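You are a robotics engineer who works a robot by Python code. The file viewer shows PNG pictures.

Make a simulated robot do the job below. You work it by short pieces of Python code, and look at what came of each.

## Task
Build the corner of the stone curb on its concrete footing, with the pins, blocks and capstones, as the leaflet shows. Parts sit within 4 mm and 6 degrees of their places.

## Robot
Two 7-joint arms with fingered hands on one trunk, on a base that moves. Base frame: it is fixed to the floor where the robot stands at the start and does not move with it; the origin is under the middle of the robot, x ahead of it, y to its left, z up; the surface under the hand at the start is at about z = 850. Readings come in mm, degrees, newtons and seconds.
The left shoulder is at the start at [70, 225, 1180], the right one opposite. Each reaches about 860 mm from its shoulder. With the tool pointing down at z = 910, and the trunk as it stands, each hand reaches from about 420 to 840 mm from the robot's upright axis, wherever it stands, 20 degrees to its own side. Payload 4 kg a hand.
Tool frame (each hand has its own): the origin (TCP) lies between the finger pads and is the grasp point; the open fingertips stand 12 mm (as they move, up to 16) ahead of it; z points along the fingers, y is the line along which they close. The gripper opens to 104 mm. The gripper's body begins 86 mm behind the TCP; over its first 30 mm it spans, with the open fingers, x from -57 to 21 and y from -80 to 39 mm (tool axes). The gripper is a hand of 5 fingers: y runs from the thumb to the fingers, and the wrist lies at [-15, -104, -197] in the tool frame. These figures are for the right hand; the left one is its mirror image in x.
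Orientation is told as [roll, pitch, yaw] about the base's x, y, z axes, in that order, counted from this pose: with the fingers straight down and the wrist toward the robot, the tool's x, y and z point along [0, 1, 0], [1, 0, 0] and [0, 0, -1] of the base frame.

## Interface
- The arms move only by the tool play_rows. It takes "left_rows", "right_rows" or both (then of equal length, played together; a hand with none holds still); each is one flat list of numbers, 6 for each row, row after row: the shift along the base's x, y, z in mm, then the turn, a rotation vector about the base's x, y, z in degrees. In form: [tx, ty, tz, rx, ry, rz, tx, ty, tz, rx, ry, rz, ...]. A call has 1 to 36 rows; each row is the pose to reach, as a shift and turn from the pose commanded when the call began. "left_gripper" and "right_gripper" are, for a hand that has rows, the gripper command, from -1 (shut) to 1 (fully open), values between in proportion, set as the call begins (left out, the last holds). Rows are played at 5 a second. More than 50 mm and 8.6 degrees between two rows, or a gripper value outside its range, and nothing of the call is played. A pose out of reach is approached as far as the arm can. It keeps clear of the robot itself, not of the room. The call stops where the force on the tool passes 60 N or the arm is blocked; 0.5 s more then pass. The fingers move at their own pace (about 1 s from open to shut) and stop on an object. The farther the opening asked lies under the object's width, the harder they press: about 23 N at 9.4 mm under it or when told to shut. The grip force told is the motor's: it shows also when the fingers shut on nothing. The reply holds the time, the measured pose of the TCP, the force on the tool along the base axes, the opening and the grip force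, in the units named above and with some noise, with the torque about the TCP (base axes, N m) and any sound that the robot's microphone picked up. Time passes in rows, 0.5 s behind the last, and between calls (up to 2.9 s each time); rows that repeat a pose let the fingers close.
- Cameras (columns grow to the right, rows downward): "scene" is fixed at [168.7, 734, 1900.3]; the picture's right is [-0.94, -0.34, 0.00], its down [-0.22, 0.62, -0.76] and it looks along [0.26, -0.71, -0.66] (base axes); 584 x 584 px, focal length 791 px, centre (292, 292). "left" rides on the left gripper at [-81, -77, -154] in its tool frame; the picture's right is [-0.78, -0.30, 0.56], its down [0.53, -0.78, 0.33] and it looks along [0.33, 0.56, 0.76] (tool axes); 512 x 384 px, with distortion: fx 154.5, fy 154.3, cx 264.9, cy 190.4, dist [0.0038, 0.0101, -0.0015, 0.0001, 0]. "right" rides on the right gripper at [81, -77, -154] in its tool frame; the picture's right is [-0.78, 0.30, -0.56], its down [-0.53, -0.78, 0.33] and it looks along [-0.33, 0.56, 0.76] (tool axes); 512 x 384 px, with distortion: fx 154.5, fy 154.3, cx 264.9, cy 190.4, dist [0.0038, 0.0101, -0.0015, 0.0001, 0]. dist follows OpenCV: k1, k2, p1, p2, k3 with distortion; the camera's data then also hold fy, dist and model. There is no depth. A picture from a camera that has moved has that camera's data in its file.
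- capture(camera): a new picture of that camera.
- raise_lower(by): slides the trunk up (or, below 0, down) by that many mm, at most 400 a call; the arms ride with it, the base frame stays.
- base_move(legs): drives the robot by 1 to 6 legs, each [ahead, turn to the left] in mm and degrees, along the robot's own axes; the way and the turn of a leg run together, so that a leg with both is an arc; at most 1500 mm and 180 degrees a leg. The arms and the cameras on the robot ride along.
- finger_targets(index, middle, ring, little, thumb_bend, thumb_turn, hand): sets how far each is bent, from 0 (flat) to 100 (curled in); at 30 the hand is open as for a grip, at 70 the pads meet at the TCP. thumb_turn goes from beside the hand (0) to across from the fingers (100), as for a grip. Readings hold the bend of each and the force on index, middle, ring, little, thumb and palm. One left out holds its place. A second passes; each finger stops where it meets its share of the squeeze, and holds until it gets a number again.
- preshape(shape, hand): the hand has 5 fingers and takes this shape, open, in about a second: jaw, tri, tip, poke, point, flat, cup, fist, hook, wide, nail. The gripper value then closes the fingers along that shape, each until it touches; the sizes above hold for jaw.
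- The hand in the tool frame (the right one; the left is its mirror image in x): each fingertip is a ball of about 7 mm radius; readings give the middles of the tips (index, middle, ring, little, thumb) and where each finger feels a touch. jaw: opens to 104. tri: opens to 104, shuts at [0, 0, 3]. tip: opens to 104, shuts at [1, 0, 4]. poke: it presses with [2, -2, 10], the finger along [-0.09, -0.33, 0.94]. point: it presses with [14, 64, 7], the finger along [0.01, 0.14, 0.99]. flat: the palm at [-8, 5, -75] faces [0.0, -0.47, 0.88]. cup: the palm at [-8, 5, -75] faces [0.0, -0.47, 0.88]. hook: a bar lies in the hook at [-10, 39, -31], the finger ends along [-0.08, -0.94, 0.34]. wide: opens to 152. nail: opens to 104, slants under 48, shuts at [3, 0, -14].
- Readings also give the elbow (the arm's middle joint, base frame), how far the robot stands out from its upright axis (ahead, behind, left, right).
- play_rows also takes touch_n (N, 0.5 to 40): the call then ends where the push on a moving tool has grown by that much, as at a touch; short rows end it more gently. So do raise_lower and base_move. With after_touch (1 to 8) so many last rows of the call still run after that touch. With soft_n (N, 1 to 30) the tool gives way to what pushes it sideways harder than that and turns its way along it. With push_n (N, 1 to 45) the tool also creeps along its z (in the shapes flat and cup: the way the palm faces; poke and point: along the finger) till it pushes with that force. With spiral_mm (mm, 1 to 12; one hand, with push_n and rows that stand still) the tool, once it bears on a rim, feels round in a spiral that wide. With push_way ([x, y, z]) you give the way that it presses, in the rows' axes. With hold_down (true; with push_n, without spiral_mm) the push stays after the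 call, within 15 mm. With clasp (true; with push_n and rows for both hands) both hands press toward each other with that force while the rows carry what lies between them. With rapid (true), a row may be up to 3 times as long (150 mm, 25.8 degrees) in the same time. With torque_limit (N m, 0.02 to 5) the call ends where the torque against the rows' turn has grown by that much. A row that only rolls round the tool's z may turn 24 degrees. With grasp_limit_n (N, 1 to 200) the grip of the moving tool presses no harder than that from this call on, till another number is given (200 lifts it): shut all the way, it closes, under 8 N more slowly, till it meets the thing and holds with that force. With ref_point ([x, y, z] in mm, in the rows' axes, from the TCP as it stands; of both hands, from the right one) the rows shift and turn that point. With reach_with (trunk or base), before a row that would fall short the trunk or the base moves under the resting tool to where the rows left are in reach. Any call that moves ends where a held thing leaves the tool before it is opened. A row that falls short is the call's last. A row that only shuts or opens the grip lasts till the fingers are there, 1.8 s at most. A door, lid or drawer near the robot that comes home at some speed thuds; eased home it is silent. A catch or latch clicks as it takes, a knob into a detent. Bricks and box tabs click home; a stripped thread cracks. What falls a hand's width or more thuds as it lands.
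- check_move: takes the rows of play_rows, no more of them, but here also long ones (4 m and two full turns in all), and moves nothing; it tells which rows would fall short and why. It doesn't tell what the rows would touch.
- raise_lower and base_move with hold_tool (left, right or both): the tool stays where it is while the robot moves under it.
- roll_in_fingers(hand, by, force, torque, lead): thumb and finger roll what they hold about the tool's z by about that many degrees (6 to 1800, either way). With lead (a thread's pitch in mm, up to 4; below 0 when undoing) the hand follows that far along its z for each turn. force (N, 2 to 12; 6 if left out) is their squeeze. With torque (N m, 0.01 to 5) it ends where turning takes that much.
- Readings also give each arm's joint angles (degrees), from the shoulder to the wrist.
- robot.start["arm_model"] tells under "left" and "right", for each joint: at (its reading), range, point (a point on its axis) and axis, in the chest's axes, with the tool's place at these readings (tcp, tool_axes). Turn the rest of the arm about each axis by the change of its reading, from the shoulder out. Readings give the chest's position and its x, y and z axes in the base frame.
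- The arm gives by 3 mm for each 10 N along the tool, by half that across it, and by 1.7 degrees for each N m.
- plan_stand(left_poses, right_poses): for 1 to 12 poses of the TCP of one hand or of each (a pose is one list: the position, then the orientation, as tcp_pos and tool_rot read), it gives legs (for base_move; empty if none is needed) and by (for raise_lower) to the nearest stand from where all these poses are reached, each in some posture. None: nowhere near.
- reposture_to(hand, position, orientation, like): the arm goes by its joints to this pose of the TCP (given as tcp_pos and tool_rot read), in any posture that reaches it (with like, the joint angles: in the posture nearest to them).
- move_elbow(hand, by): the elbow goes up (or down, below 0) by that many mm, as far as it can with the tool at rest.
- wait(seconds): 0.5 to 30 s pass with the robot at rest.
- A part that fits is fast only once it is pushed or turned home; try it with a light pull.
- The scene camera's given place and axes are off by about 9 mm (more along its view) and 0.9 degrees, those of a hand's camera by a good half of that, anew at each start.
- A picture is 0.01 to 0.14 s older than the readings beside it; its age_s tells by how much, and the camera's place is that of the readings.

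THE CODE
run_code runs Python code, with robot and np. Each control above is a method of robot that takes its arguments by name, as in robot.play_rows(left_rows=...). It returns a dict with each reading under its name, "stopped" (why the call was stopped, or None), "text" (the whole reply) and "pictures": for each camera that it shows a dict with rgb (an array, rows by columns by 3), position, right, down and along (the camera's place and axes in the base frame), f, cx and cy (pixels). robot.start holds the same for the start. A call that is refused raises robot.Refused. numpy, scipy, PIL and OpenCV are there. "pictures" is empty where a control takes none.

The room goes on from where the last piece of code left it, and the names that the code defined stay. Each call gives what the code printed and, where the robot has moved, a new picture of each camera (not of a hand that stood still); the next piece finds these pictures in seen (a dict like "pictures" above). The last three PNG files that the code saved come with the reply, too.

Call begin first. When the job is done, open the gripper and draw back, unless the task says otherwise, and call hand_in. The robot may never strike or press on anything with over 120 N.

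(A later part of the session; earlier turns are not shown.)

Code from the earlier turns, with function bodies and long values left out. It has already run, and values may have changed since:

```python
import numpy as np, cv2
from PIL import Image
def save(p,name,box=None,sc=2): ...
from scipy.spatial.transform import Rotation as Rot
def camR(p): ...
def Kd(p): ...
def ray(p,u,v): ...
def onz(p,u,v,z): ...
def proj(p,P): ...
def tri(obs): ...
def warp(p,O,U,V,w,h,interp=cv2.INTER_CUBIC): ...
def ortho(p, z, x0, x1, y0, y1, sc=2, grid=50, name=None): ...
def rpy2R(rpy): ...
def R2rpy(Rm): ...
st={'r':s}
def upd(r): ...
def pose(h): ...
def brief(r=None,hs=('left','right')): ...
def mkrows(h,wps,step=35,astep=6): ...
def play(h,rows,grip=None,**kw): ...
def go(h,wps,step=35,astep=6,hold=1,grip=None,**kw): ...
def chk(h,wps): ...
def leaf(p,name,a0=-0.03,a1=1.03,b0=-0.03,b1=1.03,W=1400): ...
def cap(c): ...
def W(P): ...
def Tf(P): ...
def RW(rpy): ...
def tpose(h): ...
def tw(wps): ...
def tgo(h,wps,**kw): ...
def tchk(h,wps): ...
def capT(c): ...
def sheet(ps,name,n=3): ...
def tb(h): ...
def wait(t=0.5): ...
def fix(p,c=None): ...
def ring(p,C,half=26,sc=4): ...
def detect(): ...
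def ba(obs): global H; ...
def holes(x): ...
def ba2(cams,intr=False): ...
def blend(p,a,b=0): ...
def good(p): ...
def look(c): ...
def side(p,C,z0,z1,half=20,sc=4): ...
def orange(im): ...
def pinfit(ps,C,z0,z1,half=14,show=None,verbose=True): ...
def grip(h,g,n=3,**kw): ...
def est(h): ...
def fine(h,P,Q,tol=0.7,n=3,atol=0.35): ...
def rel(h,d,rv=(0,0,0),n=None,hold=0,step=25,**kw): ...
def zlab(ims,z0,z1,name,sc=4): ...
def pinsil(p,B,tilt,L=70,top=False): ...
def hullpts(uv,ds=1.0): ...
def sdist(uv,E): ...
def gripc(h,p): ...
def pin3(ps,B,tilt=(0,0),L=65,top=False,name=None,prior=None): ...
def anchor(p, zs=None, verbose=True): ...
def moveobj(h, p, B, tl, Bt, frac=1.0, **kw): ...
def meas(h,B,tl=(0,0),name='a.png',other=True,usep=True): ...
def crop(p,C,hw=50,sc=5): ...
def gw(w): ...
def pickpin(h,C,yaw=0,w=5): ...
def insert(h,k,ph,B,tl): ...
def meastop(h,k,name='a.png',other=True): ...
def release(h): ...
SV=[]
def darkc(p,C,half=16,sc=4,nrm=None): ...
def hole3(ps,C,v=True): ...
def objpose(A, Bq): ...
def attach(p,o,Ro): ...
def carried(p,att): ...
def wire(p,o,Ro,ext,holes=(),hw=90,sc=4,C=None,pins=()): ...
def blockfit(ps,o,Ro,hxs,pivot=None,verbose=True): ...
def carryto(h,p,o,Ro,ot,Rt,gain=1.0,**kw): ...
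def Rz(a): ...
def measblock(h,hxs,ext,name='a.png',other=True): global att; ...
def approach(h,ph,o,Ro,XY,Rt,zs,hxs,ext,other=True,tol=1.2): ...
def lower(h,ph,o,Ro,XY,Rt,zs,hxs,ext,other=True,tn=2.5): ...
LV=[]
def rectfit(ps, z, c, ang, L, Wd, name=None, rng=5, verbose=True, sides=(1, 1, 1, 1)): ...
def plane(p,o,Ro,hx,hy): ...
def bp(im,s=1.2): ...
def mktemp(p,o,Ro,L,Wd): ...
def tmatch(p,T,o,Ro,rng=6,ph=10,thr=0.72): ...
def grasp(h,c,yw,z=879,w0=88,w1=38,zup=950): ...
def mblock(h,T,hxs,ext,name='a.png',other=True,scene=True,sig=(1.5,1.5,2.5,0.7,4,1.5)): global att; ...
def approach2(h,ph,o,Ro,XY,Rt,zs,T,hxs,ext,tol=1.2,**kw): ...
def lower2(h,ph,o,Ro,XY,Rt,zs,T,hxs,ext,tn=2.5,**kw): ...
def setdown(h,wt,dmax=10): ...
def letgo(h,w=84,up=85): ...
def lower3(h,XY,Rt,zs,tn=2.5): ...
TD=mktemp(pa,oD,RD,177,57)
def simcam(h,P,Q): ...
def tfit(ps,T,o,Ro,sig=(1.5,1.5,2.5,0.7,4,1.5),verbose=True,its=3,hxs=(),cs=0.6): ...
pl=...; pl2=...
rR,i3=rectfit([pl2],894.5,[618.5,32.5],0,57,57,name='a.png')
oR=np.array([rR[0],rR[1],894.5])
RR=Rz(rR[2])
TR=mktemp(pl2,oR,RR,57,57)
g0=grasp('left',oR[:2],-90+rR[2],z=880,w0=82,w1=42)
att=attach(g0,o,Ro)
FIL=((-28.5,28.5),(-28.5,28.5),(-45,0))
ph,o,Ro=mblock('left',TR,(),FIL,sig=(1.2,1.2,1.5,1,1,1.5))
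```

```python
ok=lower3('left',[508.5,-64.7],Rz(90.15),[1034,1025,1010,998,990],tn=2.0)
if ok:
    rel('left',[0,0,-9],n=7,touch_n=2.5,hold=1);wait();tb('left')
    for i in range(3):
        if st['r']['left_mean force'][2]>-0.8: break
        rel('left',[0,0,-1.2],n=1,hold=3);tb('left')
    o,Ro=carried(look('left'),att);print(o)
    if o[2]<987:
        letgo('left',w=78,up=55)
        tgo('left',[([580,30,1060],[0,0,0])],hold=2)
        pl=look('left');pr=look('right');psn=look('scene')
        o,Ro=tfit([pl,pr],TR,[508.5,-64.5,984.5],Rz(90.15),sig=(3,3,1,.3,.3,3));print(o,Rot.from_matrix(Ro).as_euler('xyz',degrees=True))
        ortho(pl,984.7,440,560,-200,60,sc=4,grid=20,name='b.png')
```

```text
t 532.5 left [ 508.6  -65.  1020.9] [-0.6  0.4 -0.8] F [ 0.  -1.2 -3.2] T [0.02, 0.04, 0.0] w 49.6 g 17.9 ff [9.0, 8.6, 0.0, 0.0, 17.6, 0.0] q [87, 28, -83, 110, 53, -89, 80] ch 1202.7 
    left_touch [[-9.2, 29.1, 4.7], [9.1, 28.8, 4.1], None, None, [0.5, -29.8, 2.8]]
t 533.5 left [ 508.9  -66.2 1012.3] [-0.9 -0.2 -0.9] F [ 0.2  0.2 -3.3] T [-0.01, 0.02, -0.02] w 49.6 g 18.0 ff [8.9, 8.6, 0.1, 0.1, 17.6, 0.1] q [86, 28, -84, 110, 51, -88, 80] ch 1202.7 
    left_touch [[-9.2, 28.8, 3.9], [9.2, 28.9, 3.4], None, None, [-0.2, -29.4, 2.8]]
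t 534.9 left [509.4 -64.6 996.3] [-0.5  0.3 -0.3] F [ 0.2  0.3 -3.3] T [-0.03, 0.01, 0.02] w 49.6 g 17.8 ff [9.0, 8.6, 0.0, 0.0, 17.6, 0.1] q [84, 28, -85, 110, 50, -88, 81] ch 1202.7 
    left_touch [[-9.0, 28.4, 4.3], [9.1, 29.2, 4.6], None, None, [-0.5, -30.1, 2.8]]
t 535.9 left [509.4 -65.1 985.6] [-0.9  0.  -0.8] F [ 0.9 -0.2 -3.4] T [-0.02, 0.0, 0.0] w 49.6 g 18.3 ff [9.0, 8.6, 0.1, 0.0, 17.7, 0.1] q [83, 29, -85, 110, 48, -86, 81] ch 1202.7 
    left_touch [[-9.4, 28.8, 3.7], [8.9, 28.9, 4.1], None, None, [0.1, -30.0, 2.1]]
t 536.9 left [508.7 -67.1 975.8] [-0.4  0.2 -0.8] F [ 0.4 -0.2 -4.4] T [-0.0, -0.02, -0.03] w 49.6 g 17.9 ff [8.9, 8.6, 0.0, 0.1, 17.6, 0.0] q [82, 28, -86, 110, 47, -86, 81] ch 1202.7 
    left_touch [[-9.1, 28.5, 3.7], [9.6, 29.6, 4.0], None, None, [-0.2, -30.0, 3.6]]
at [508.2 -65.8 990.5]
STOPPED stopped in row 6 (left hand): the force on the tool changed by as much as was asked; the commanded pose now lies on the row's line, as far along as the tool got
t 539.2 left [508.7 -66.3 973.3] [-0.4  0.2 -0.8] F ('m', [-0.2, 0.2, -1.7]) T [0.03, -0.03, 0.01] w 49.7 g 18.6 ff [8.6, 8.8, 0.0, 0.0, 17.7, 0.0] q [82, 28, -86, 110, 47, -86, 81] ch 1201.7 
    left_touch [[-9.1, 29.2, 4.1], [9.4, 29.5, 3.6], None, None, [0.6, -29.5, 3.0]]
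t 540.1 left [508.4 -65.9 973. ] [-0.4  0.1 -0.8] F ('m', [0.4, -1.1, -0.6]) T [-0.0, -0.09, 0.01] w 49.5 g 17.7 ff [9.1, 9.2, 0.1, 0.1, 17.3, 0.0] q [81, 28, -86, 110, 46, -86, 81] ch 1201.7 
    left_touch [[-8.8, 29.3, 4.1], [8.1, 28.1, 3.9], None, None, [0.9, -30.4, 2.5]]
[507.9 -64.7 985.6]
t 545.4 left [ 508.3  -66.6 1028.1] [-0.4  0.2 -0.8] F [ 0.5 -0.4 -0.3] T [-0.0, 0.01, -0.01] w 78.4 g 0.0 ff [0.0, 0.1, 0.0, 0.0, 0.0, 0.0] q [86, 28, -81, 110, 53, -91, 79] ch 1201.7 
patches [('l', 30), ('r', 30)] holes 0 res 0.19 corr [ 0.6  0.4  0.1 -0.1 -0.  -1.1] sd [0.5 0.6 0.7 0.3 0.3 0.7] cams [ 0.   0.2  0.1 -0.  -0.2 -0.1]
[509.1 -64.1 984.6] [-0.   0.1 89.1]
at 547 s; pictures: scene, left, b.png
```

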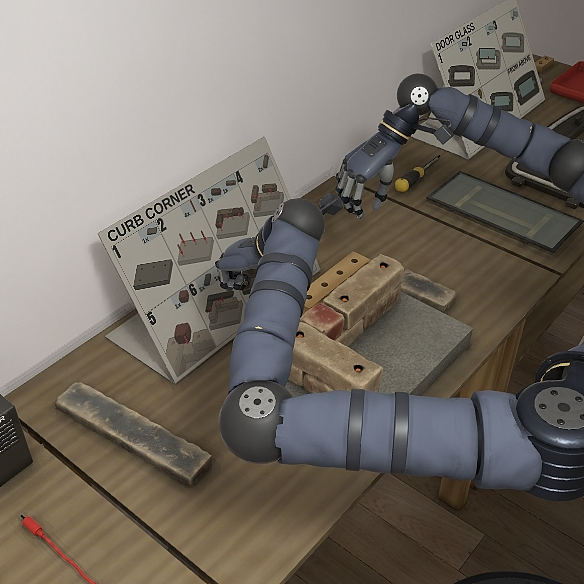

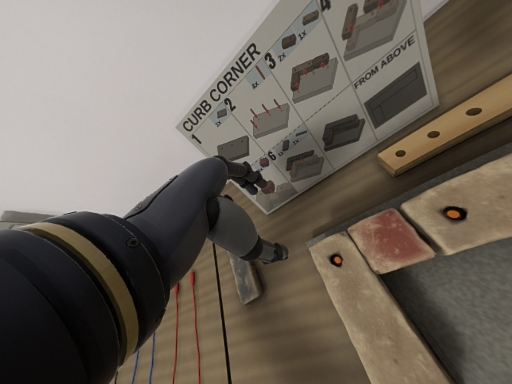

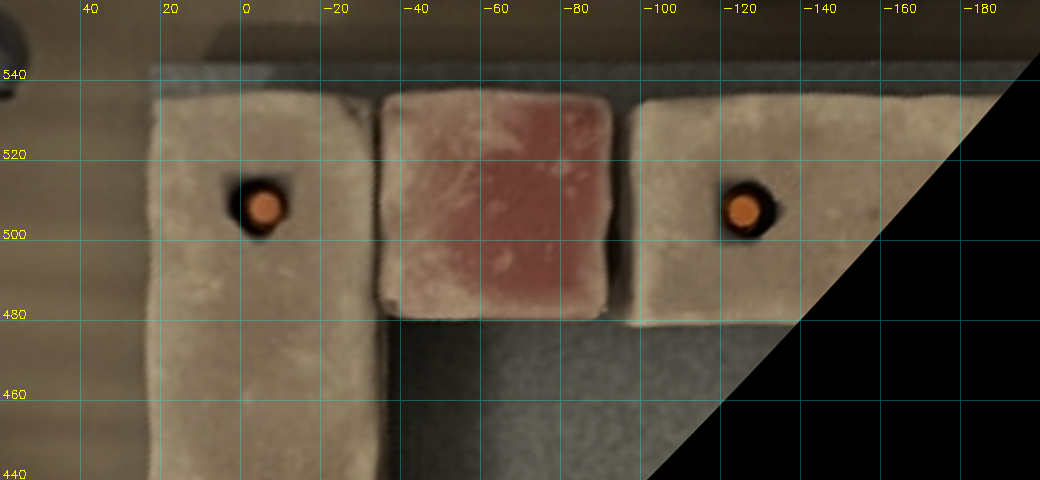

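```python
tgo('left',[([640,200,1030],[0,0,-30]),([700,330,1020],[0,0,0])],hold=2);la=look('left');tb('left')
upd(robot.preshape(shape='jaw',hand='left'))
tgo('left',[([660,200,1010],[0,0,-85])],hold=2);lb=look('left');tb('left')
tgo('right',[([550,-440,1020],[0,0,0])],hold=2);ra=look('right')
tgo('right',[([550,-300,1040],[0,0,85])],hold=2);rb=look('right');tb('right')
psn=look('scene')
def zscan(ps,c,ang,L,Wd,zs):
    out=[]
    for z in zs:
        A=[bp(plane(p,np.r_[c,z],Rz(ang),int(L/2+14),int(Wd/2+14)))[40:-40,40:-40].ravel() for p in ps]
        C=np.corrcoef(A);out.append(C[np.triu_indices(len(ps),1)].mean())
    print('best z',zs[np.argmax(out)],np.round(max(out),2));return zs[np.argmax(out)]
zs=np.arange(860,885,0.5)
zL=zscan([la,lb,LV[0],LV[2],LV[3]],[655,252],5.5,280,54,zs);zS=zscan([ra,rb,SV[0],SV[4]],[478,-362],3,110,54,zs)
rL,_=rectfit([la,lb],zL,[655,252],5.5,297,57,name='a.png',rng=8)
rS,_=rectfit([ra,rb],zS,[478,-362],3,117,57,name='b.png',rng=8)
```

```text
t 549.9 left [ 699.8  328.8 1021.8] [0.  0.  0.2] F ('m', [0.3, 0.5, 0.3]) T [-0.02, -0.02, 0.0] w 78.4 g 0.1 ff [0.0, 0.1, 0.0, 0.0, 0.1, 0.1] q [85, 46, -75, 50, 78, -60, 4] ch 1198.7 
t 554.1 left [ 665.   217.5 1011.4] [  0.2   0.1 -73.3] F [ 0.1 -0.2 -0.4] T [-0.01, -0.0, 0.01] w 99.0 g 0.0 ff [0.0, 0.1, 0.0, 0.1, 0.1, 0.0] q [87, 25, -62, 14, 100, -90, -84] ch 1205.7 
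    left hand out of reach, approached as far as the arm can row 14 (row 14: the arm is stretched; short by 8.0 mm and 6.0 degrees)
t 560.7 right [ 550.3 -301.4 1041.8] [ 0.   0.  85.1] F ('m', [0.5, 0.7, 0.2]) T [-0.01, -0.01, 0.0] w 25.3 g 0.0 ff [0.1, 0.1, 0.0, 0.0, 0.0, 0.0] q [74, 41, -57, 78, 103, -86, -51] ch 1202.0 
best z 875.0 0.72
best z 872.5 0.94
rect [654.7, 255.8, 7.0, 294.2, 57.3] n [40, 44, 282, 257]
rect [478.3, -364.4, 4.5, 116.6, 57.6] n [44, 44, 104, 104]
at 561 s; pictures: scene, right, left, a.png, b.png
```

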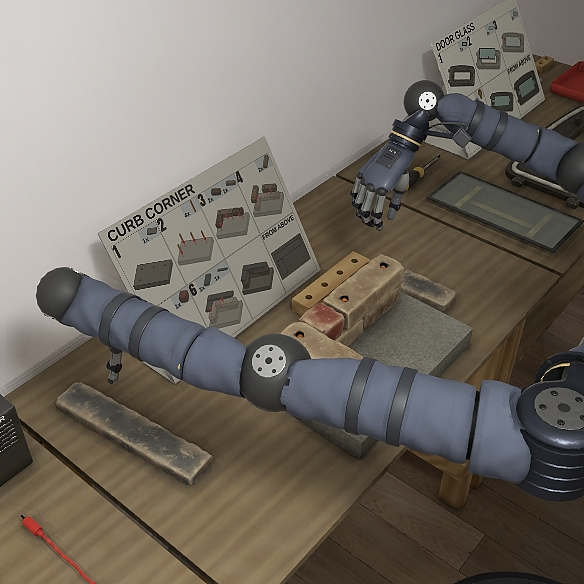

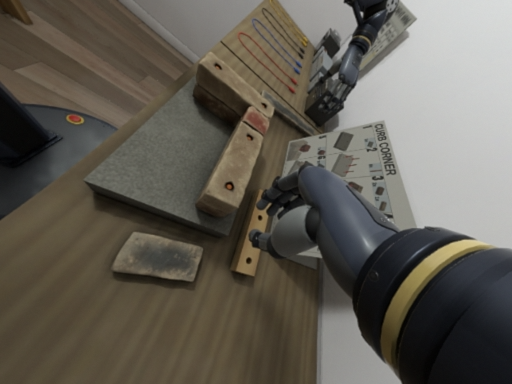

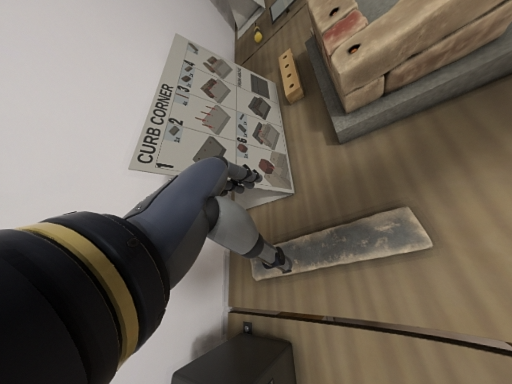

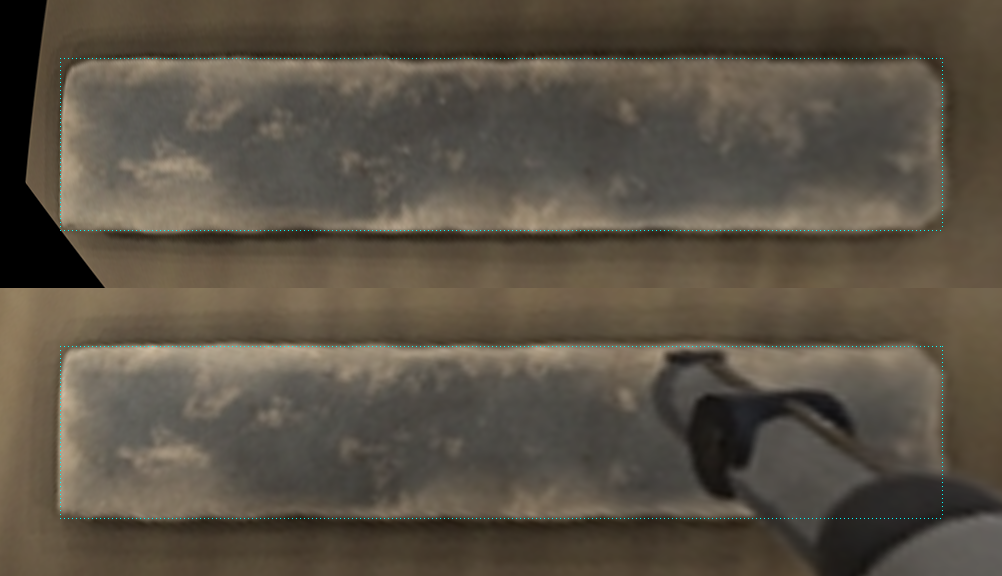

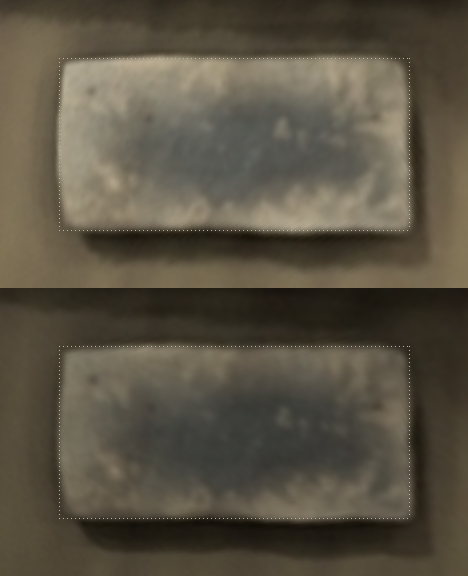

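```python
zC=872.7
rL=rectfit([la,lb],zC,rL[:2],rL[2],297,57,rng=4);rS=rectfit([ra,rb],zC,rS[:2],rS[2],117,57,rng=4)
oL=np.array([rL[0],rL[1],zC]);RL=Rz(rL[2]);TLc=mktemp(la,oL,RL,297,57)
oS=np.array([rS[0],rS[1],zC]);RS=Rz(rS[2]);TSc=mktemp(ra,oS,RS,117,57)
print(tfit([la,lb,LV[0],LV[2],psn],TLc,oL,RL,sig=(3,3,3,.3,.3,2))[0])
print(tfit([ra,rb,SV[0],SV[4],psn],TSc,oS,RS,sig=(3,3,3,.3,.3,2))[0])
tgo('left',[([560,240,1020],[0,0,-70])]);tb('left')
tgo('right',[([530,-350,1070],[0,0,70])])
upd(robot.base_move(legs=[[70,0]],touch_n=15));print(st['r']['stopped'],Tf(st['r']['chest position']))
upd(robot.preshape(shape='tri',hand='left'));tb('left');tb('right')
tchk('left',[([oL[0],oL[1],950],[0,0,rL[2]-90]),([oL[0],oL[1],865],[0,0,rL[2]-90]),([oL[0]-20,oL[1],960],[0,0,rL[2]-90]),([580,230,1050],[0,0,-70]),([520,60,1050],[0,0,0]),([508.7,-124,1050],[0,0,0]),([508.7,-124,1000],[0,0,0])]);
```

```text
rect [655.2, 255.8, 7.0, 296.5, 57.7] n [40, 44, 284, 259]
rect [478.3, -364.4, 4.5, 116.5, 57.6] n [44, 44, 104, 104]
patches [('l', 164), ('l', 115), ('l', 162), ('l', 162), ('s', 164)] holes 0 res 0.07 corr [-0.2  0.1  0.  -0.1  0.2 -0. ] sd [0.3 0.3 0.3 0.3 0.1 0. ] cams [-0.2  0.1 -0.1 -0.   0.1 -0.3  0.5  0.4  0.4 -0.6 -0.3 -0.5  0.3 -0.4  0.6]
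[655.  255.9 872.7]
patches [('r', 65), ('r', 65), ('r', 65), ('r', 65), ('s', 59)] holes 0 res 0.08 corr [-0.2 -0.1  0.3 -0.  -0.1 -0. ] sd [0.3 0.3 0.5 0.3 0.2 0.1] cams [-0.2 -0.1  0.  -0.7  0.1 -0.1  1.  -0.5  0.   0.2  0.4  0.3 -0.3  0.1 -0.3]
[ 478.  -364.5  873. ]
t 562.4 left [ 559.7  243.9 1021.9] [ -0.4   0.  -70.3] F [ 0.  -0.6 -0.4] T [-0.02, 0.0, 0.01] w 99.0 g 0.0 ff [0.0, 0.0, 0.0, 0.0, 0.0, 0.1] q [77, 57, -64, 70, 110, -82, -58] ch 1199.8 
None [  42.7 -104.9 1202.1]
t 566.6 left [ 630.9  241.7 1022.2] [ -0.3   0.1 -70.2] F [-0.8 -0.2 -0.5] T [-0.02, 0.0, 0.01] w 97.6 g 0.0 ff [0.0, 0.0, 0.1, 0.1, 0.0, 0.0] q [76, 57, -64, 70, 110, -82, -59] ch 1201.9 
t 566.6 right [ 599.7 -351.4 1070.4] [-0.1  0.  70. ] F [-0.  -0.9  0. ] T [-0.0, -0.02, -0.04] w 25.3 g 0.0 ff [0.0, 0.0, 0.0, 0.0, 0.1, 0.0] q [74, 52, -55, 88, 102, -82, -37] ch 1201.9 
every row is in reach
left fingertips at the last pose, as now bent (base frame): [[488.0, -317.0, 997.0], [495.0, -301.0, 996.0], [437.0, -263.0, 1055.0], [440.0, -252.0, 1061.0], [381.0, -269.0, 997.0]]
at 567 s; pictures: scene, right, left
```

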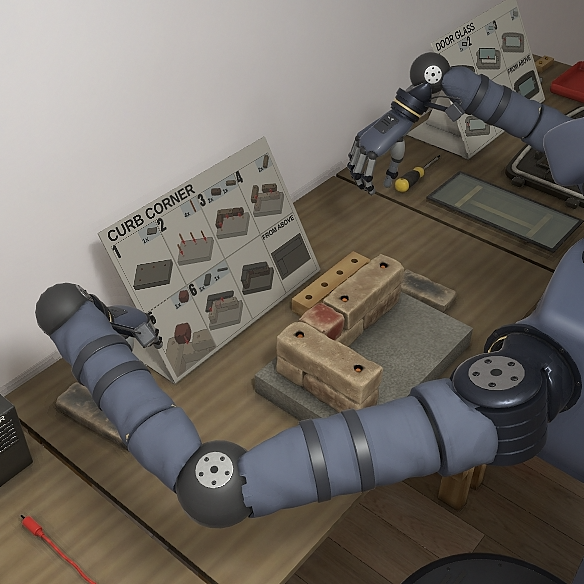

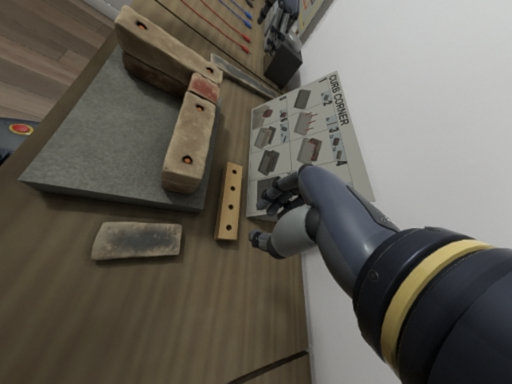

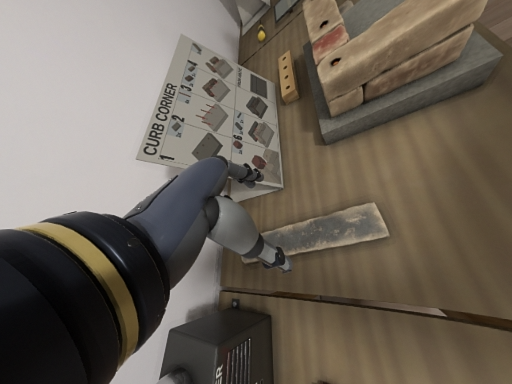

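```python
g0=grasp('left',oL[:2],rL[2]-90,z=864.5,w0=80,w1=38,zup=930)
o,Ro=tfit([g0],TLc,oL,RL,sig=(1.5,1.5,0.3,.1,.1,1));att=attach(g0,o,Ro);print(att[0])
rel('left',[0,0,20],n=5,hold=3); tb('left')
CAPL=((-148.3,148.3),(-28.7,28.7),(-23,0))
ph,o,Ro=mblock('left',TLc,(),CAPL,other=False,sig=(1.2,1.2,1.5,0.7,3,1.5))
```

```text
t 574.2 left [654.2 255.  864.6] [ -0.1   0.  -83.1] F [-0.3 -0.4  0. ] T [0.01, -0.02, 0.01] w 81.1 g 0.0 ff [0.0, 0.0, 0.0, 0.0, 0.0, 0.0] q [66, 42, -65, 42, 110, -82, -91] ch 1201.6 
fine left 0 err [0.2, 0.1, -0.5] [0.0, -0.1, 0.1]
t 576.7 left [654.5 254.8 864.7] [ -0.1   0.1 -83.1] F ('m', [0.3, -0.8, 0.0]) T [0.04, 0.01, 0.07] w 49.0 g 22.7 ff [11.1, 12.2, 0.0, 0.1, 22.2, 0.1] q [66, 43, -65, 42, 110, -82, -91] ch 1201.6 
    left_touch [[-8.9, 28.9, 3.7], [7.9, 29.1, 4.8], None, None, [0.4, -30.0, 2.8]]
patches [('l', 100)] holes 0 res 0.15 corr [-0.5  0.4 -0.   0.   0.   0.2] sd [0.1 0.2 0.2 0.1 0.1 0.1] cams [ 0. -0.  0.]
[ 0.3 -1.3 -7.9]
t 579.0 left [655.7 256.9 885.5] [ -0.2   0.  -83.2] F ('m', [-0.1, 0.0, -8.6]) T [-0.01, 0.01, -0.03] w 47.3 g 23.1 ff [10.9, 11.6, 0.1, 0.0, 22.7, 0.0] q [68, 44, -65, 44, 109, -83, -89] ch 1201.3 
    left_touch [[-8.6, 29.1, 3.8], [7.8, 29.1, 3.9], None, None, [-0.6, -29.4, 2.6]]
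patches [('l', 100), ('s', 0)] holes 0 res 0.13 corr [ 0.   0.1 -0.4 -0.1  0.8  0.1] sd [0.5 0.6 0.6 0.6 0.2 0.2] cams [-0.  -0.   0.1  0.   0.   0. ]
  o [655.9 258.  893. ] bottom holes [] eul [-0.1  0.9  7.2]
at 579 s; pictures: scene, left, a.png
```

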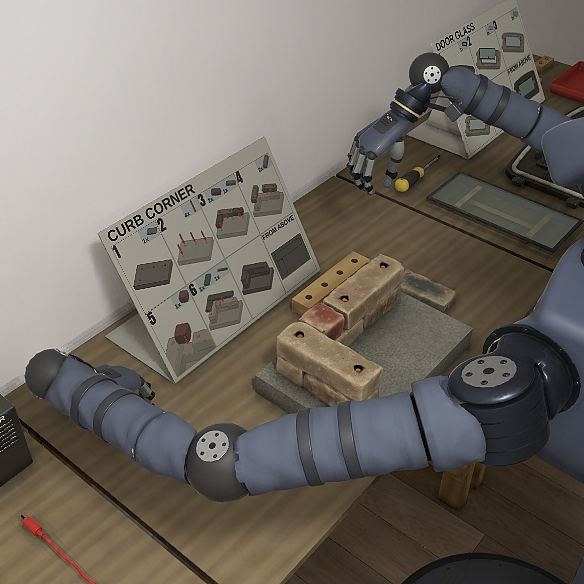

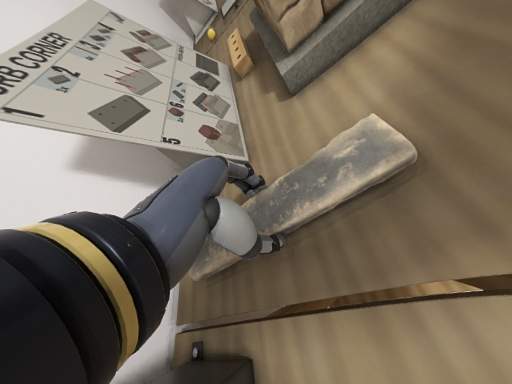

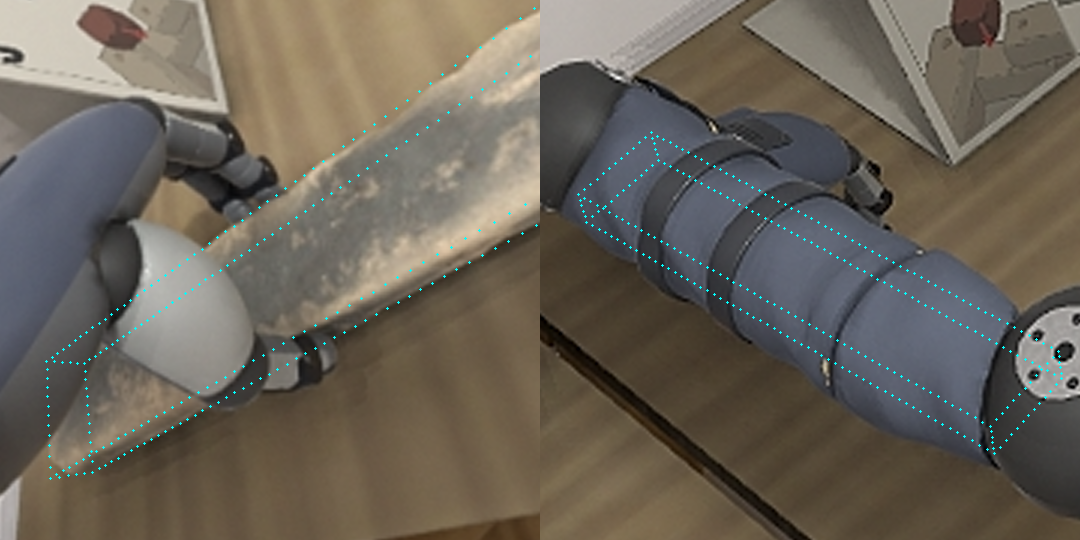

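```python
tgo('left',[([635,256,970],None),([580,230,1055],[0,0,-70])],step=22,hold=0);tb('left')
ph,o,Ro=mblock('left',TLc,(),CAPL,other=False,scene=False,sig=(1.2,1.2,1.5,0.7,4,1.5))
if abs(Ro[2,0])<0.1:
    tgo('left',[([530,90,1055],[0,0,0]),([509.5,-124.4,1055],[0,0,0]),([509.5,-124.4,1035],[0,0,0])],step=22,astep=5,hold=1);tb('left')
    ph,o,Ro=mblock('left',TLc,(),CAPL,scene=False,sig=(1.2,1.2,1.5,0.7,4,1.5))
```

```text
t 581.4 left [ 581.6  228.8 1054.2] [  0.1   0.2 -70.1] F [-0.2 -0.5 -9.6] T [-0.05, 0.01, 0.03] w 47.3 g 22.8 ff [11.0, 11.5, 0.1, 0.0, 22.6, 0.0] q [76, 65, -62, 86, 111, -81, -50] ch 1201.0 
    left_touch [[-9.8, 29.1, 4.5], [7.4, 28.6, 4.1], None, None, [-0.7, -29.9, 3.3]]
patches [('l', 97)] holes 0 res 0.13 corr [-0.4 -0.4 -0.2 -0.   0.3  0.1] sd [0.2 0.2 0.3 0.5 0.3 0.2] cams [0. 0. 0.]
  o [ 580.7  230.1 1061.4] bottom holes [] eul [ 0.2  0.9 20.4]
t 587.1 left [ 507.4 -124.6 1033.9] [-0.1  0.   0.1] F [ 0.2 -0.3 -9.1] T [0.01, 0.0, 0.01] w 47.2 g 22.8 ff [10.8, 11.7, 0.0, 0.0, 22.4, 0.1] q [81, 16, -76, 117, 49, -107, 89] ch 1201.0 
    left_touch [[-9.2, 29.7, 3.3], [7.6, 29.6, 4.0], None, None, [-1.3, -29.3, 2.8]]
patches [('l', 97), ('r', 107)] holes 0 res 0.16 corr [-0.1  0.4  0.1  0.   0.3  0.1] sd [0.4 0.5 0.5 0.1 0.5 0.1] cams [ 0.1  0.1  0.6 -0.  -0.2 -0.6]
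  o [ 506.4 -123.1 1042.4] bottom holes [] eul [ 0.2  1.  90.7]
at 587 s; pictures: scene, left, a.png
```

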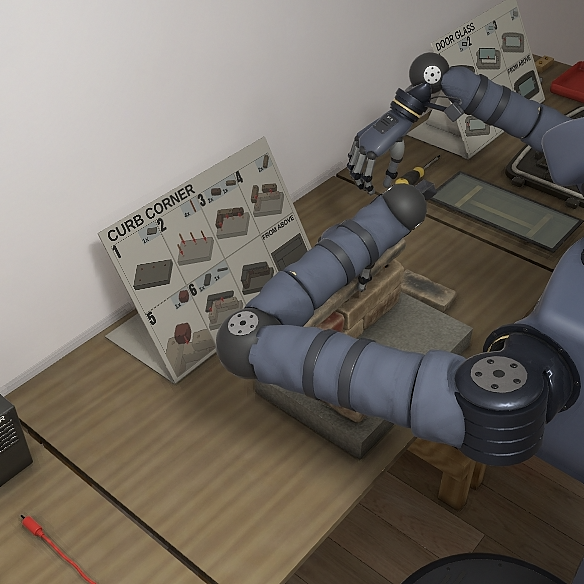

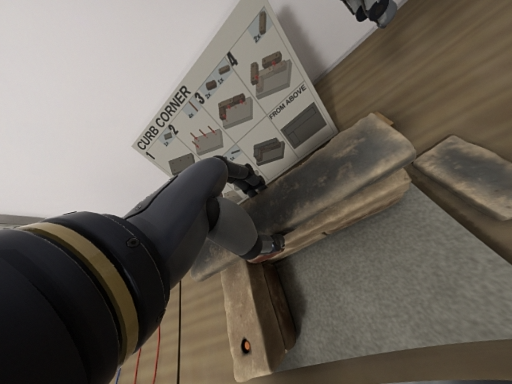

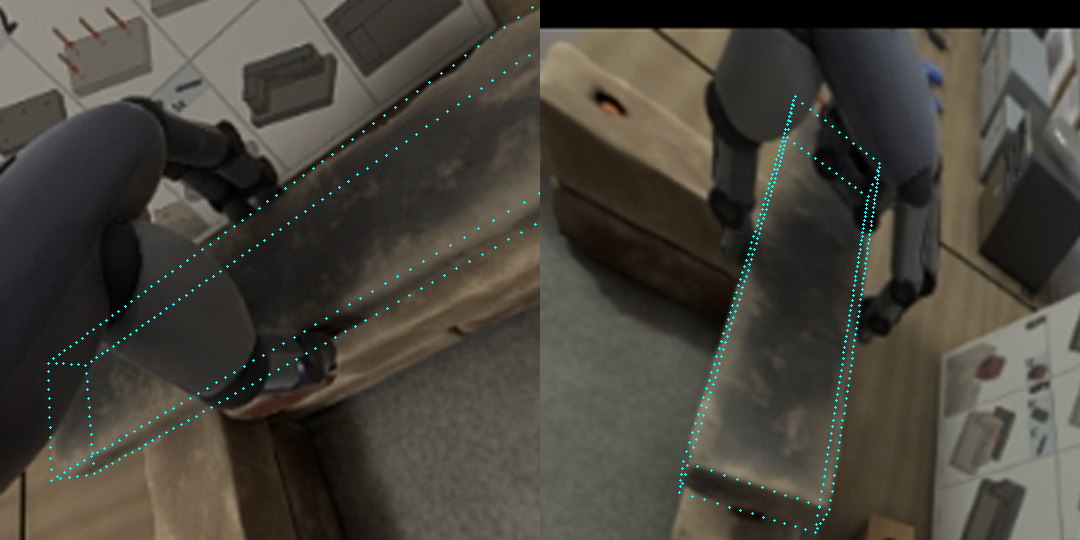

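```python
SGc=(1.2,1.2,1.5,0.3,2,1)
ph,o,Ro,e=approach2('left',ph,o,Ro,[508.6,-124.5],Rz(90.16),[1022,1015,1011.5],TLc,(),CAPL,sig=SGc,scene=False,tol=1.3)
if e<2 and setdown('left',8.6,7):
    ph,o,Ro=mblock('left',TLc,(),CAPL,scene=False,sig=SGc)
    letgo('left',w=80,up=45)
    tgo('left',[([570,60,1070],[0,0,-20])],hold=2)
    pl=look('left');pr=look('right');psn=look('scene')
    o,Ro=tfit([pl,pr,psn],TLc,[508.6,-124.5,1007.7],Rz(90.16),sig=(3,3,1,.3,.3,3));print(o,Rot.from_matrix(Ro).as_euler('xyz',degrees=True));oLf,RLf=o,Ro
    ims=[ortho(p,1007.7,450,560,-300,60,sc=3,grid=20) for p in(pl,pr,psn)];Image.fromarray(np.vstack(ims)).save('b.png')
```

```text
patches [('l', 92), ('r', 103)] holes 0 res 0.14 corr [ 0.7 -0.1 -0.7 -0.1 -0.1  0.2] sd [0.4 0.5 0.5 0.1 0.3 0.1] cams [ 0.7  0.   0.1 -0.9  0.   0. ]
  o [ 508.4 -126.2 1021.9] bottom holes [] eul [-0.3  0.  90.4]
patches [('l', 92), ('r', 102)] holes 0 res 0.15 corr [-0.3  0.1  0.1  0.1 -0.1 -0. ] sd [0.4 0.5 0.5 0.2 0.3 0.1] cams [ 0.5 -0.   0.2 -0.4  0.  -0.2]
  o [ 510.2 -124.9 1015.2] bottom holes [] eul [-0.4 -0.1 90.4]
patches [('l', 90), ('r', 102)] holes 0 res 0.14 corr [ 0.3  0.1 -0.  -0.1 -0.   0.1] sd [0.4 0.5 0.5 0.1 0.3 0.1] cams [ 0.7  0.   0.2 -0.8 -0.  -0.2]
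  o [ 508.4 -125.  1011.2] bottom holes [] eul [ 0.2 -0.1 90.1]
err 0.65
t 591.3 left [ 509.3 -123.4 1001. ] [ 1.1 -0.  -0.7] F ('m', [0.7, -0.6, -3.2]) T [-0.02, 0.0, -0.01] w 47.2 g 22.5 ff [11.3, 12.0, 0.0, 0.1, 22.8, 0.0] q [81, 17, -82, 116, 47, -102, 90] ch 1204.8 
    left_touch [[-8.8, 28.8, 3.7], [7.6, 28.5, 4.0], None, None, [-1.4, -29.3, 2.9]]
t 592.2 left [ 509.  -123.8 1000.8] [ 1.   0.1 -0.7] F ('m', [2.3, -0.7, 2.2]) T [0.01, -0.08, -0.02] w 47.3 g 22.6 ff [11.0, 13.4, 0.0, 0.1, 21.9, 0.0] q [81, 17, -82, 116, 47, -102, 91] ch 1204.8 
    left_touch [[-8.6, 28.8, 4.9], [8.6, 28.5, 5.1], None, None, [-0.5, -28.5, 2.5]]
patches [('l', 92), ('r', 104)] holes 0 res 0.14 corr [ 0.1  0.2  0.9 -0.1 -0.1 -0.1] sd [0.4 0.5 0.5 0.2 0.3 0.1] cams [ 0.3 -0.   0.2 -0.3 -0.  -0.4]
  o [ 508.6 -123.9 1007.7] bottom holes [] eul [ 0.   0.1 90.1]
t 599.1 left [ 509.5 -123.  1039.7] [ 1.1 -0.  -0.7] F [0.3 0.1 0.1] T [-0.02, -0.01, -0.02] w 81.3 g 0.1 ff [0.0, 0.0, 0.1, 0.0, 0.0, 0.0] q [87, 17, -80, 116, 54, -103, 91] ch 1202.7 
patches [('l', 114), ('r', 162), ('s', 157)] holes 0 res 0.14 corr [ 0.4  0.3  0.8  0.  -0.  -0.1] sd [0.4 0.4 0.4 0.1 0.2 0. ] cams [-0.1  0.3 -0.2  0.  -0.6 -0.1  0.1  0.2  0. ]
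[ 509.  -124.2 1008.5] [-0. -0. 90.]
at 601 s; pictures: scene, left, a.png, b.png
```

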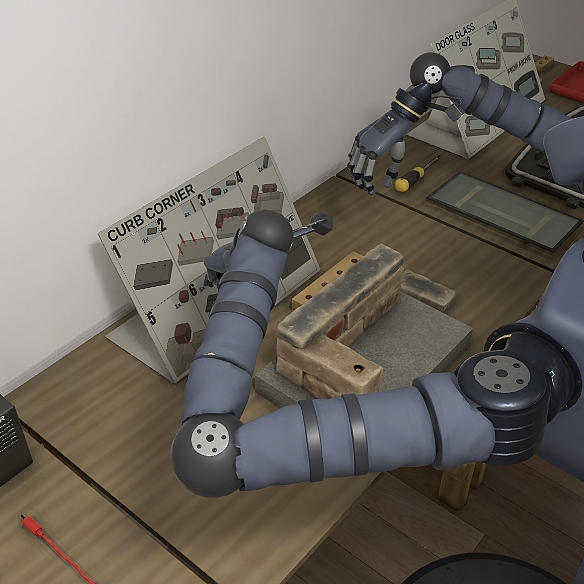

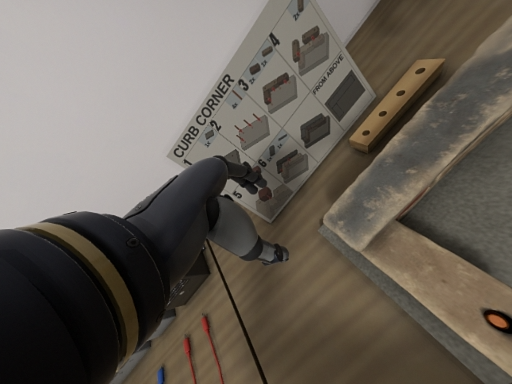

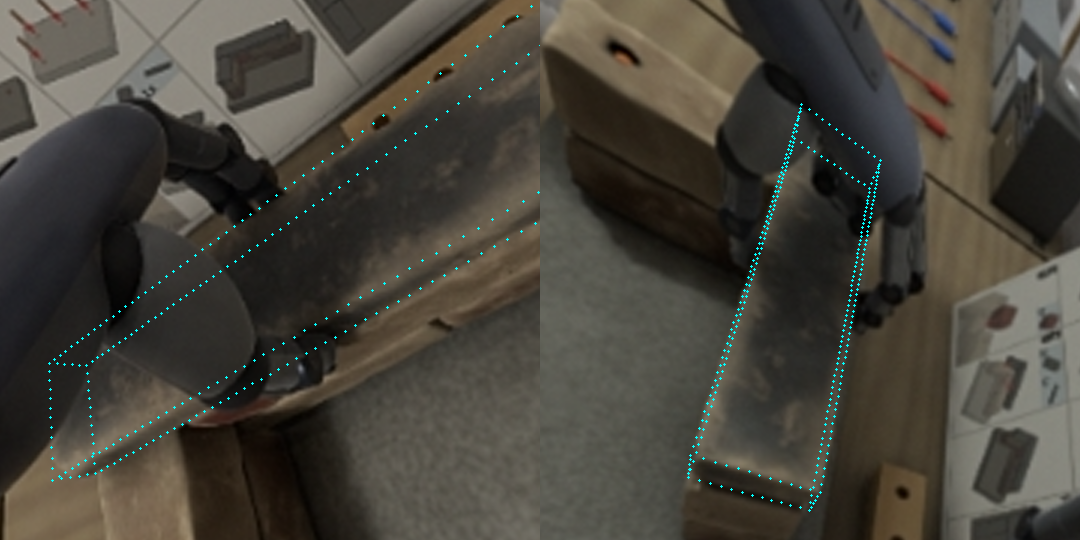

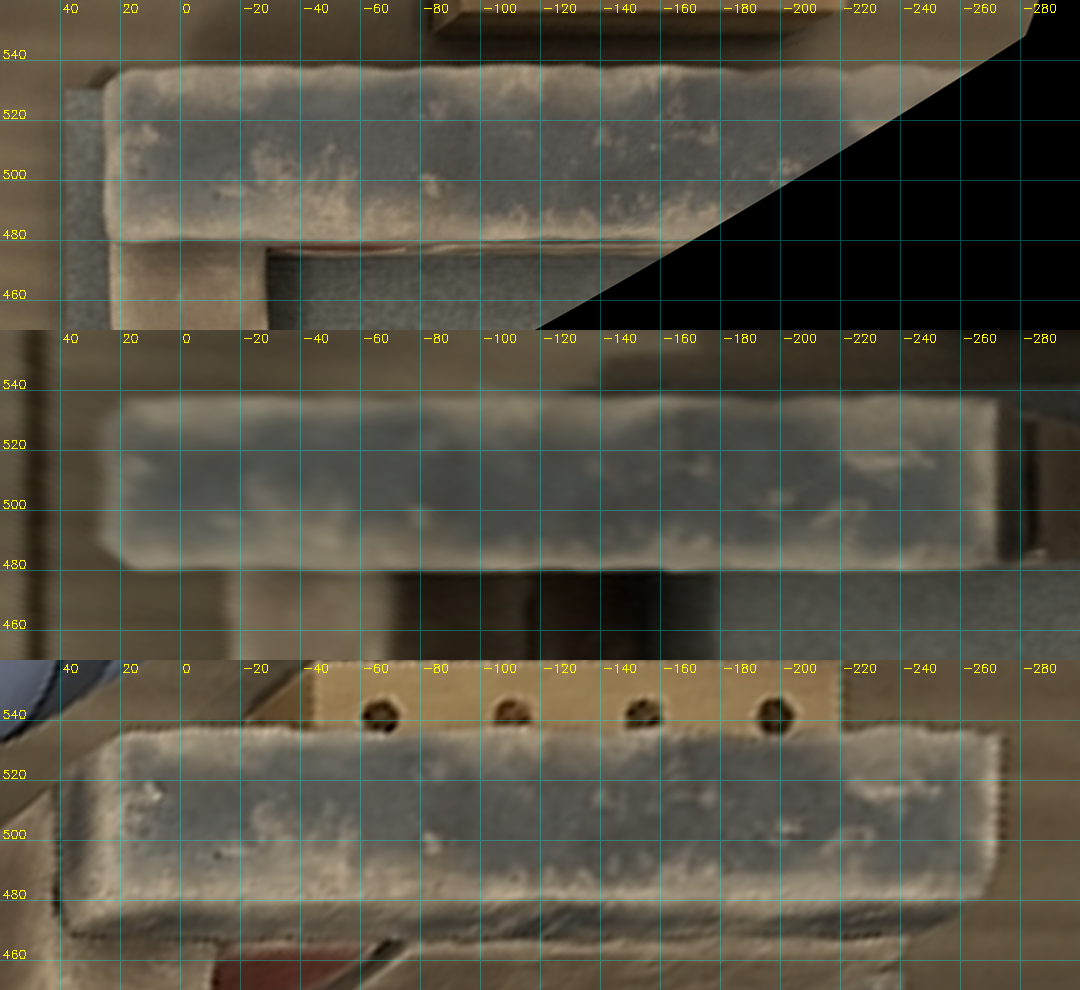

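```python
tgo('left',[([600,160,1070],[0,0,-62])],grip=gw(25));tb('left')
tgo('right',[([490,-400,1060],[0,0,94.5])]);upd(robot.preshape(shape='tri',hand='right'))
grip('right',gw(67),n=4);tb('right')
tchk('right',[([478,-366,950],[0,0,94.5]),([478,-366,864],[0,0,94.5]),([470,-380,1050],[0,0,94.5]),([418,-200,1050],[0,0,90]),([418,-4.7,1050],[0,0,90]),([418,-4.7,1000],[0,0,90])])
c=oS[:2]+RS[:2,1]*-2.0
tgo('right',[([c[0],c[1]-8,1020],[0,0,94.5]),([c[0],c[1]-4,950],[0,0,94.5])],step=20);tb('right')
g0=grasp('right',c,94.5,z=865,w0=67,w1=40,zup=925)
```

```text
t 603.2 left [ 599.8  159.3 1070.4] [  0.1   0.  -62.2] F [ 0.9 -0.2 -0.1] T [0.01, 0.03, 0.03] w 24.8 g 0.1 ff [0.1, 0.0, 0.0, 0.0, 0.0, 0.0] q [78, 59, -62, 91, 103, -76, -31] ch 1202.7 
t 607.2 right [ 492.  -398.7 1059.6] [ 0.   0.  94.5] F ('m', [-0.0, 0.2, 0.1]) T [0.01, -0.01, 0.01] w 68.9 g 0.0 ff [0.1, 0.0, 0.0, 0.0, 0.0, 0.0] q [66, 66, -49, 100, 116, -92, -59] ch 1204.3 
every row is in reach
right fingertips at the last pose, as now bent (base frame): [[394.0, -106.0, 995.0], [410.0, -111.0, 995.0], [410.0, -162.0, 1054.0], [420.0, -166.0, 1061.0], [375.0, -185.0, 996.0]]
t 609.0 right [ 477.  -371.6  951.5] [ 0.   0.  94.5] F [-0.6 -0.2 -0.4] T [-0.01, 0.03, 0.0] w 68.5 g 0.1 ff [0.1, 0.1, 0.0, 0.1, 0.1, 0.0] q [53, 67, -54, 106, 110, -77, -64] ch 1203.9 
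t 613.1 right [ 476.7 -366.6  864.7] [ 0.   0.1 94.7] F [-0.8  0.4  0.3] T [-0.0, 0.01, -0.03] w 68.5 g 0.1 ff [0.0, 0.0, 0.0, 0.0, 0.0, 0.0] q [46, 64, -59, 101, 105, -69, -70] ch 1204.9 
fine right 1 err [-0.7, -0.3, 0.8] [0.1, 0.0, -0.2]
t 615.8 right [ 479.  -366.3  864.2] [ 0.   0.1 94.7] F ('m', [-0.0, 0.0, -0.1]) T [0.02, -0.02, -0.04] w 48.6 g 20.9 ff [10.0, 11.2, 0.0, 0.1, 21.2, 0.1] q [46, 63, -59, 101, 105, -69, -70] ch 1204.9 
    right_touch [[9.4, 28.6, 3.7], [-8.8, 29.0, 4.8], None, None, [0.3, -29.6, 3.8]]
at 616 s; pictures: scene, right, left
```

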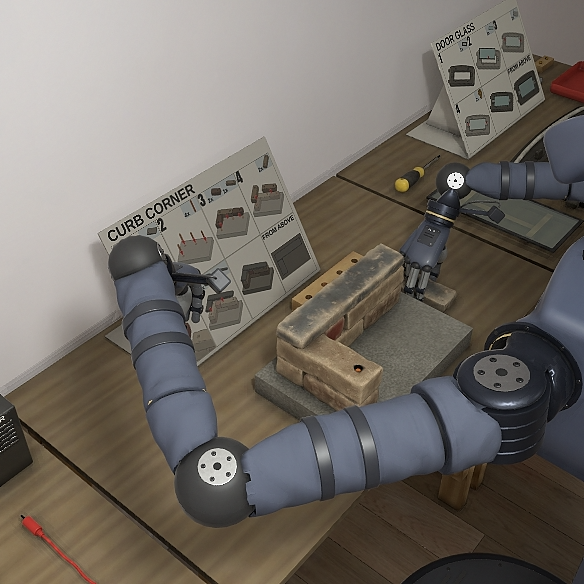

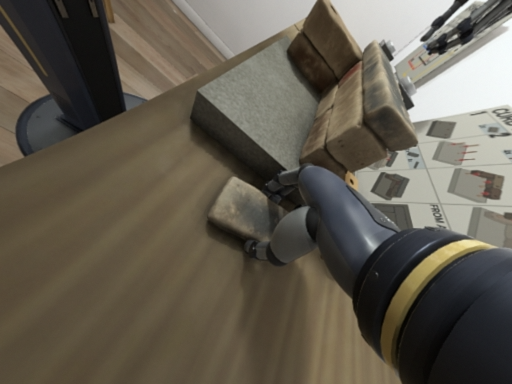

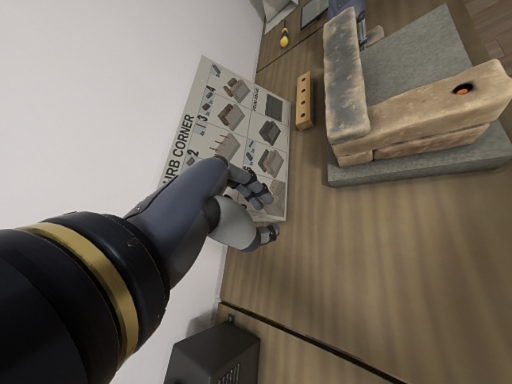

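```python
o,Ro=tfit([g0],TSc,oS,RS,sig=(1.5,1.5,0.3,.1,.1,1));att=attach(g0,o,Ro);print(att[0])
rel('right',[0,-4,20],n=4,hold=1); tb('right')
tgo('right',[([470,-385,950],None),([450,-385,1050],None),([415,-220,1050],[0,0,90]),([415,-5.5,1050],[0,0,90]),([415,-5.5,1030],[0,0,90])],step=25,hold=1);tb('right')
CAPS=((-58.3,58.3),(-28.7,28.7),(-23,0))
ph,o,Ro=mblock('right',TSc,(),CAPS,sig=(1.2,1.2,1.5,0.7,3,1.5))
```

```text
patches [('r', 32)] holes 0 res 0.19 corr [-0.1 -1.8 -0.1 -0.  -0.   0.2] sd [0.3 0.4 0.3 0.1 0.1 0.7] cams [0. 0. 0.]
[ 1.3 -0.5 -8.8]
t 616.9 right [ 480.  -369.7  884. ] [-0.1  0.1 94.7] F [ 0.4  0.5 -3.7] T [0.02, -0.0, -0.01] w 48.6 g 20.6 ff [10.0, 11.0, 0.0, 0.0, 21.0, 0.0] q [47, 64, -58, 102, 106, -71, -69] ch 1204.9 
    right_touch [[9.4, 29.2, 3.6], [-9.1, 28.4, 3.5], None, None, [-0.5, -29.3, 3.2]]
t 622.6 right [ 415.6   -5.3 1030.7] [ 0.1  0.  90. ] F [-0.4 -0.5 -3. ] T [0.03, -0.02, 0.0] w 48.6 g 20.7 ff [10.0, 10.7, 0.1, 0.0, 20.6, 0.0] q [76, 16, -70, 112, 81, -72, 2] ch 1201.8 
    right_touch [[8.6, 28.5, 3.3], [-7.7, 29.1, 4.1], None, None, [0.4, -29.1, 3.2]]
patches [('r', 35), ('l', 7), ('s', 27)] holes 0 res 0.28 corr [ 0.5 -0.4 -0.2  0.2 -0.1  0.5] sd [0.4 0.5 0.6 0.6 0.9 0.6] cams [ 0.5 -0.2  0.2 -0.6  0.2 -0.1  0.   0.1 -0.1]
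  o [ 415.3   -6.2 1039.6] bottom holes [] eul [0.2 0.  0.6]
at 623 s; pictures: scene, right, a.png
```

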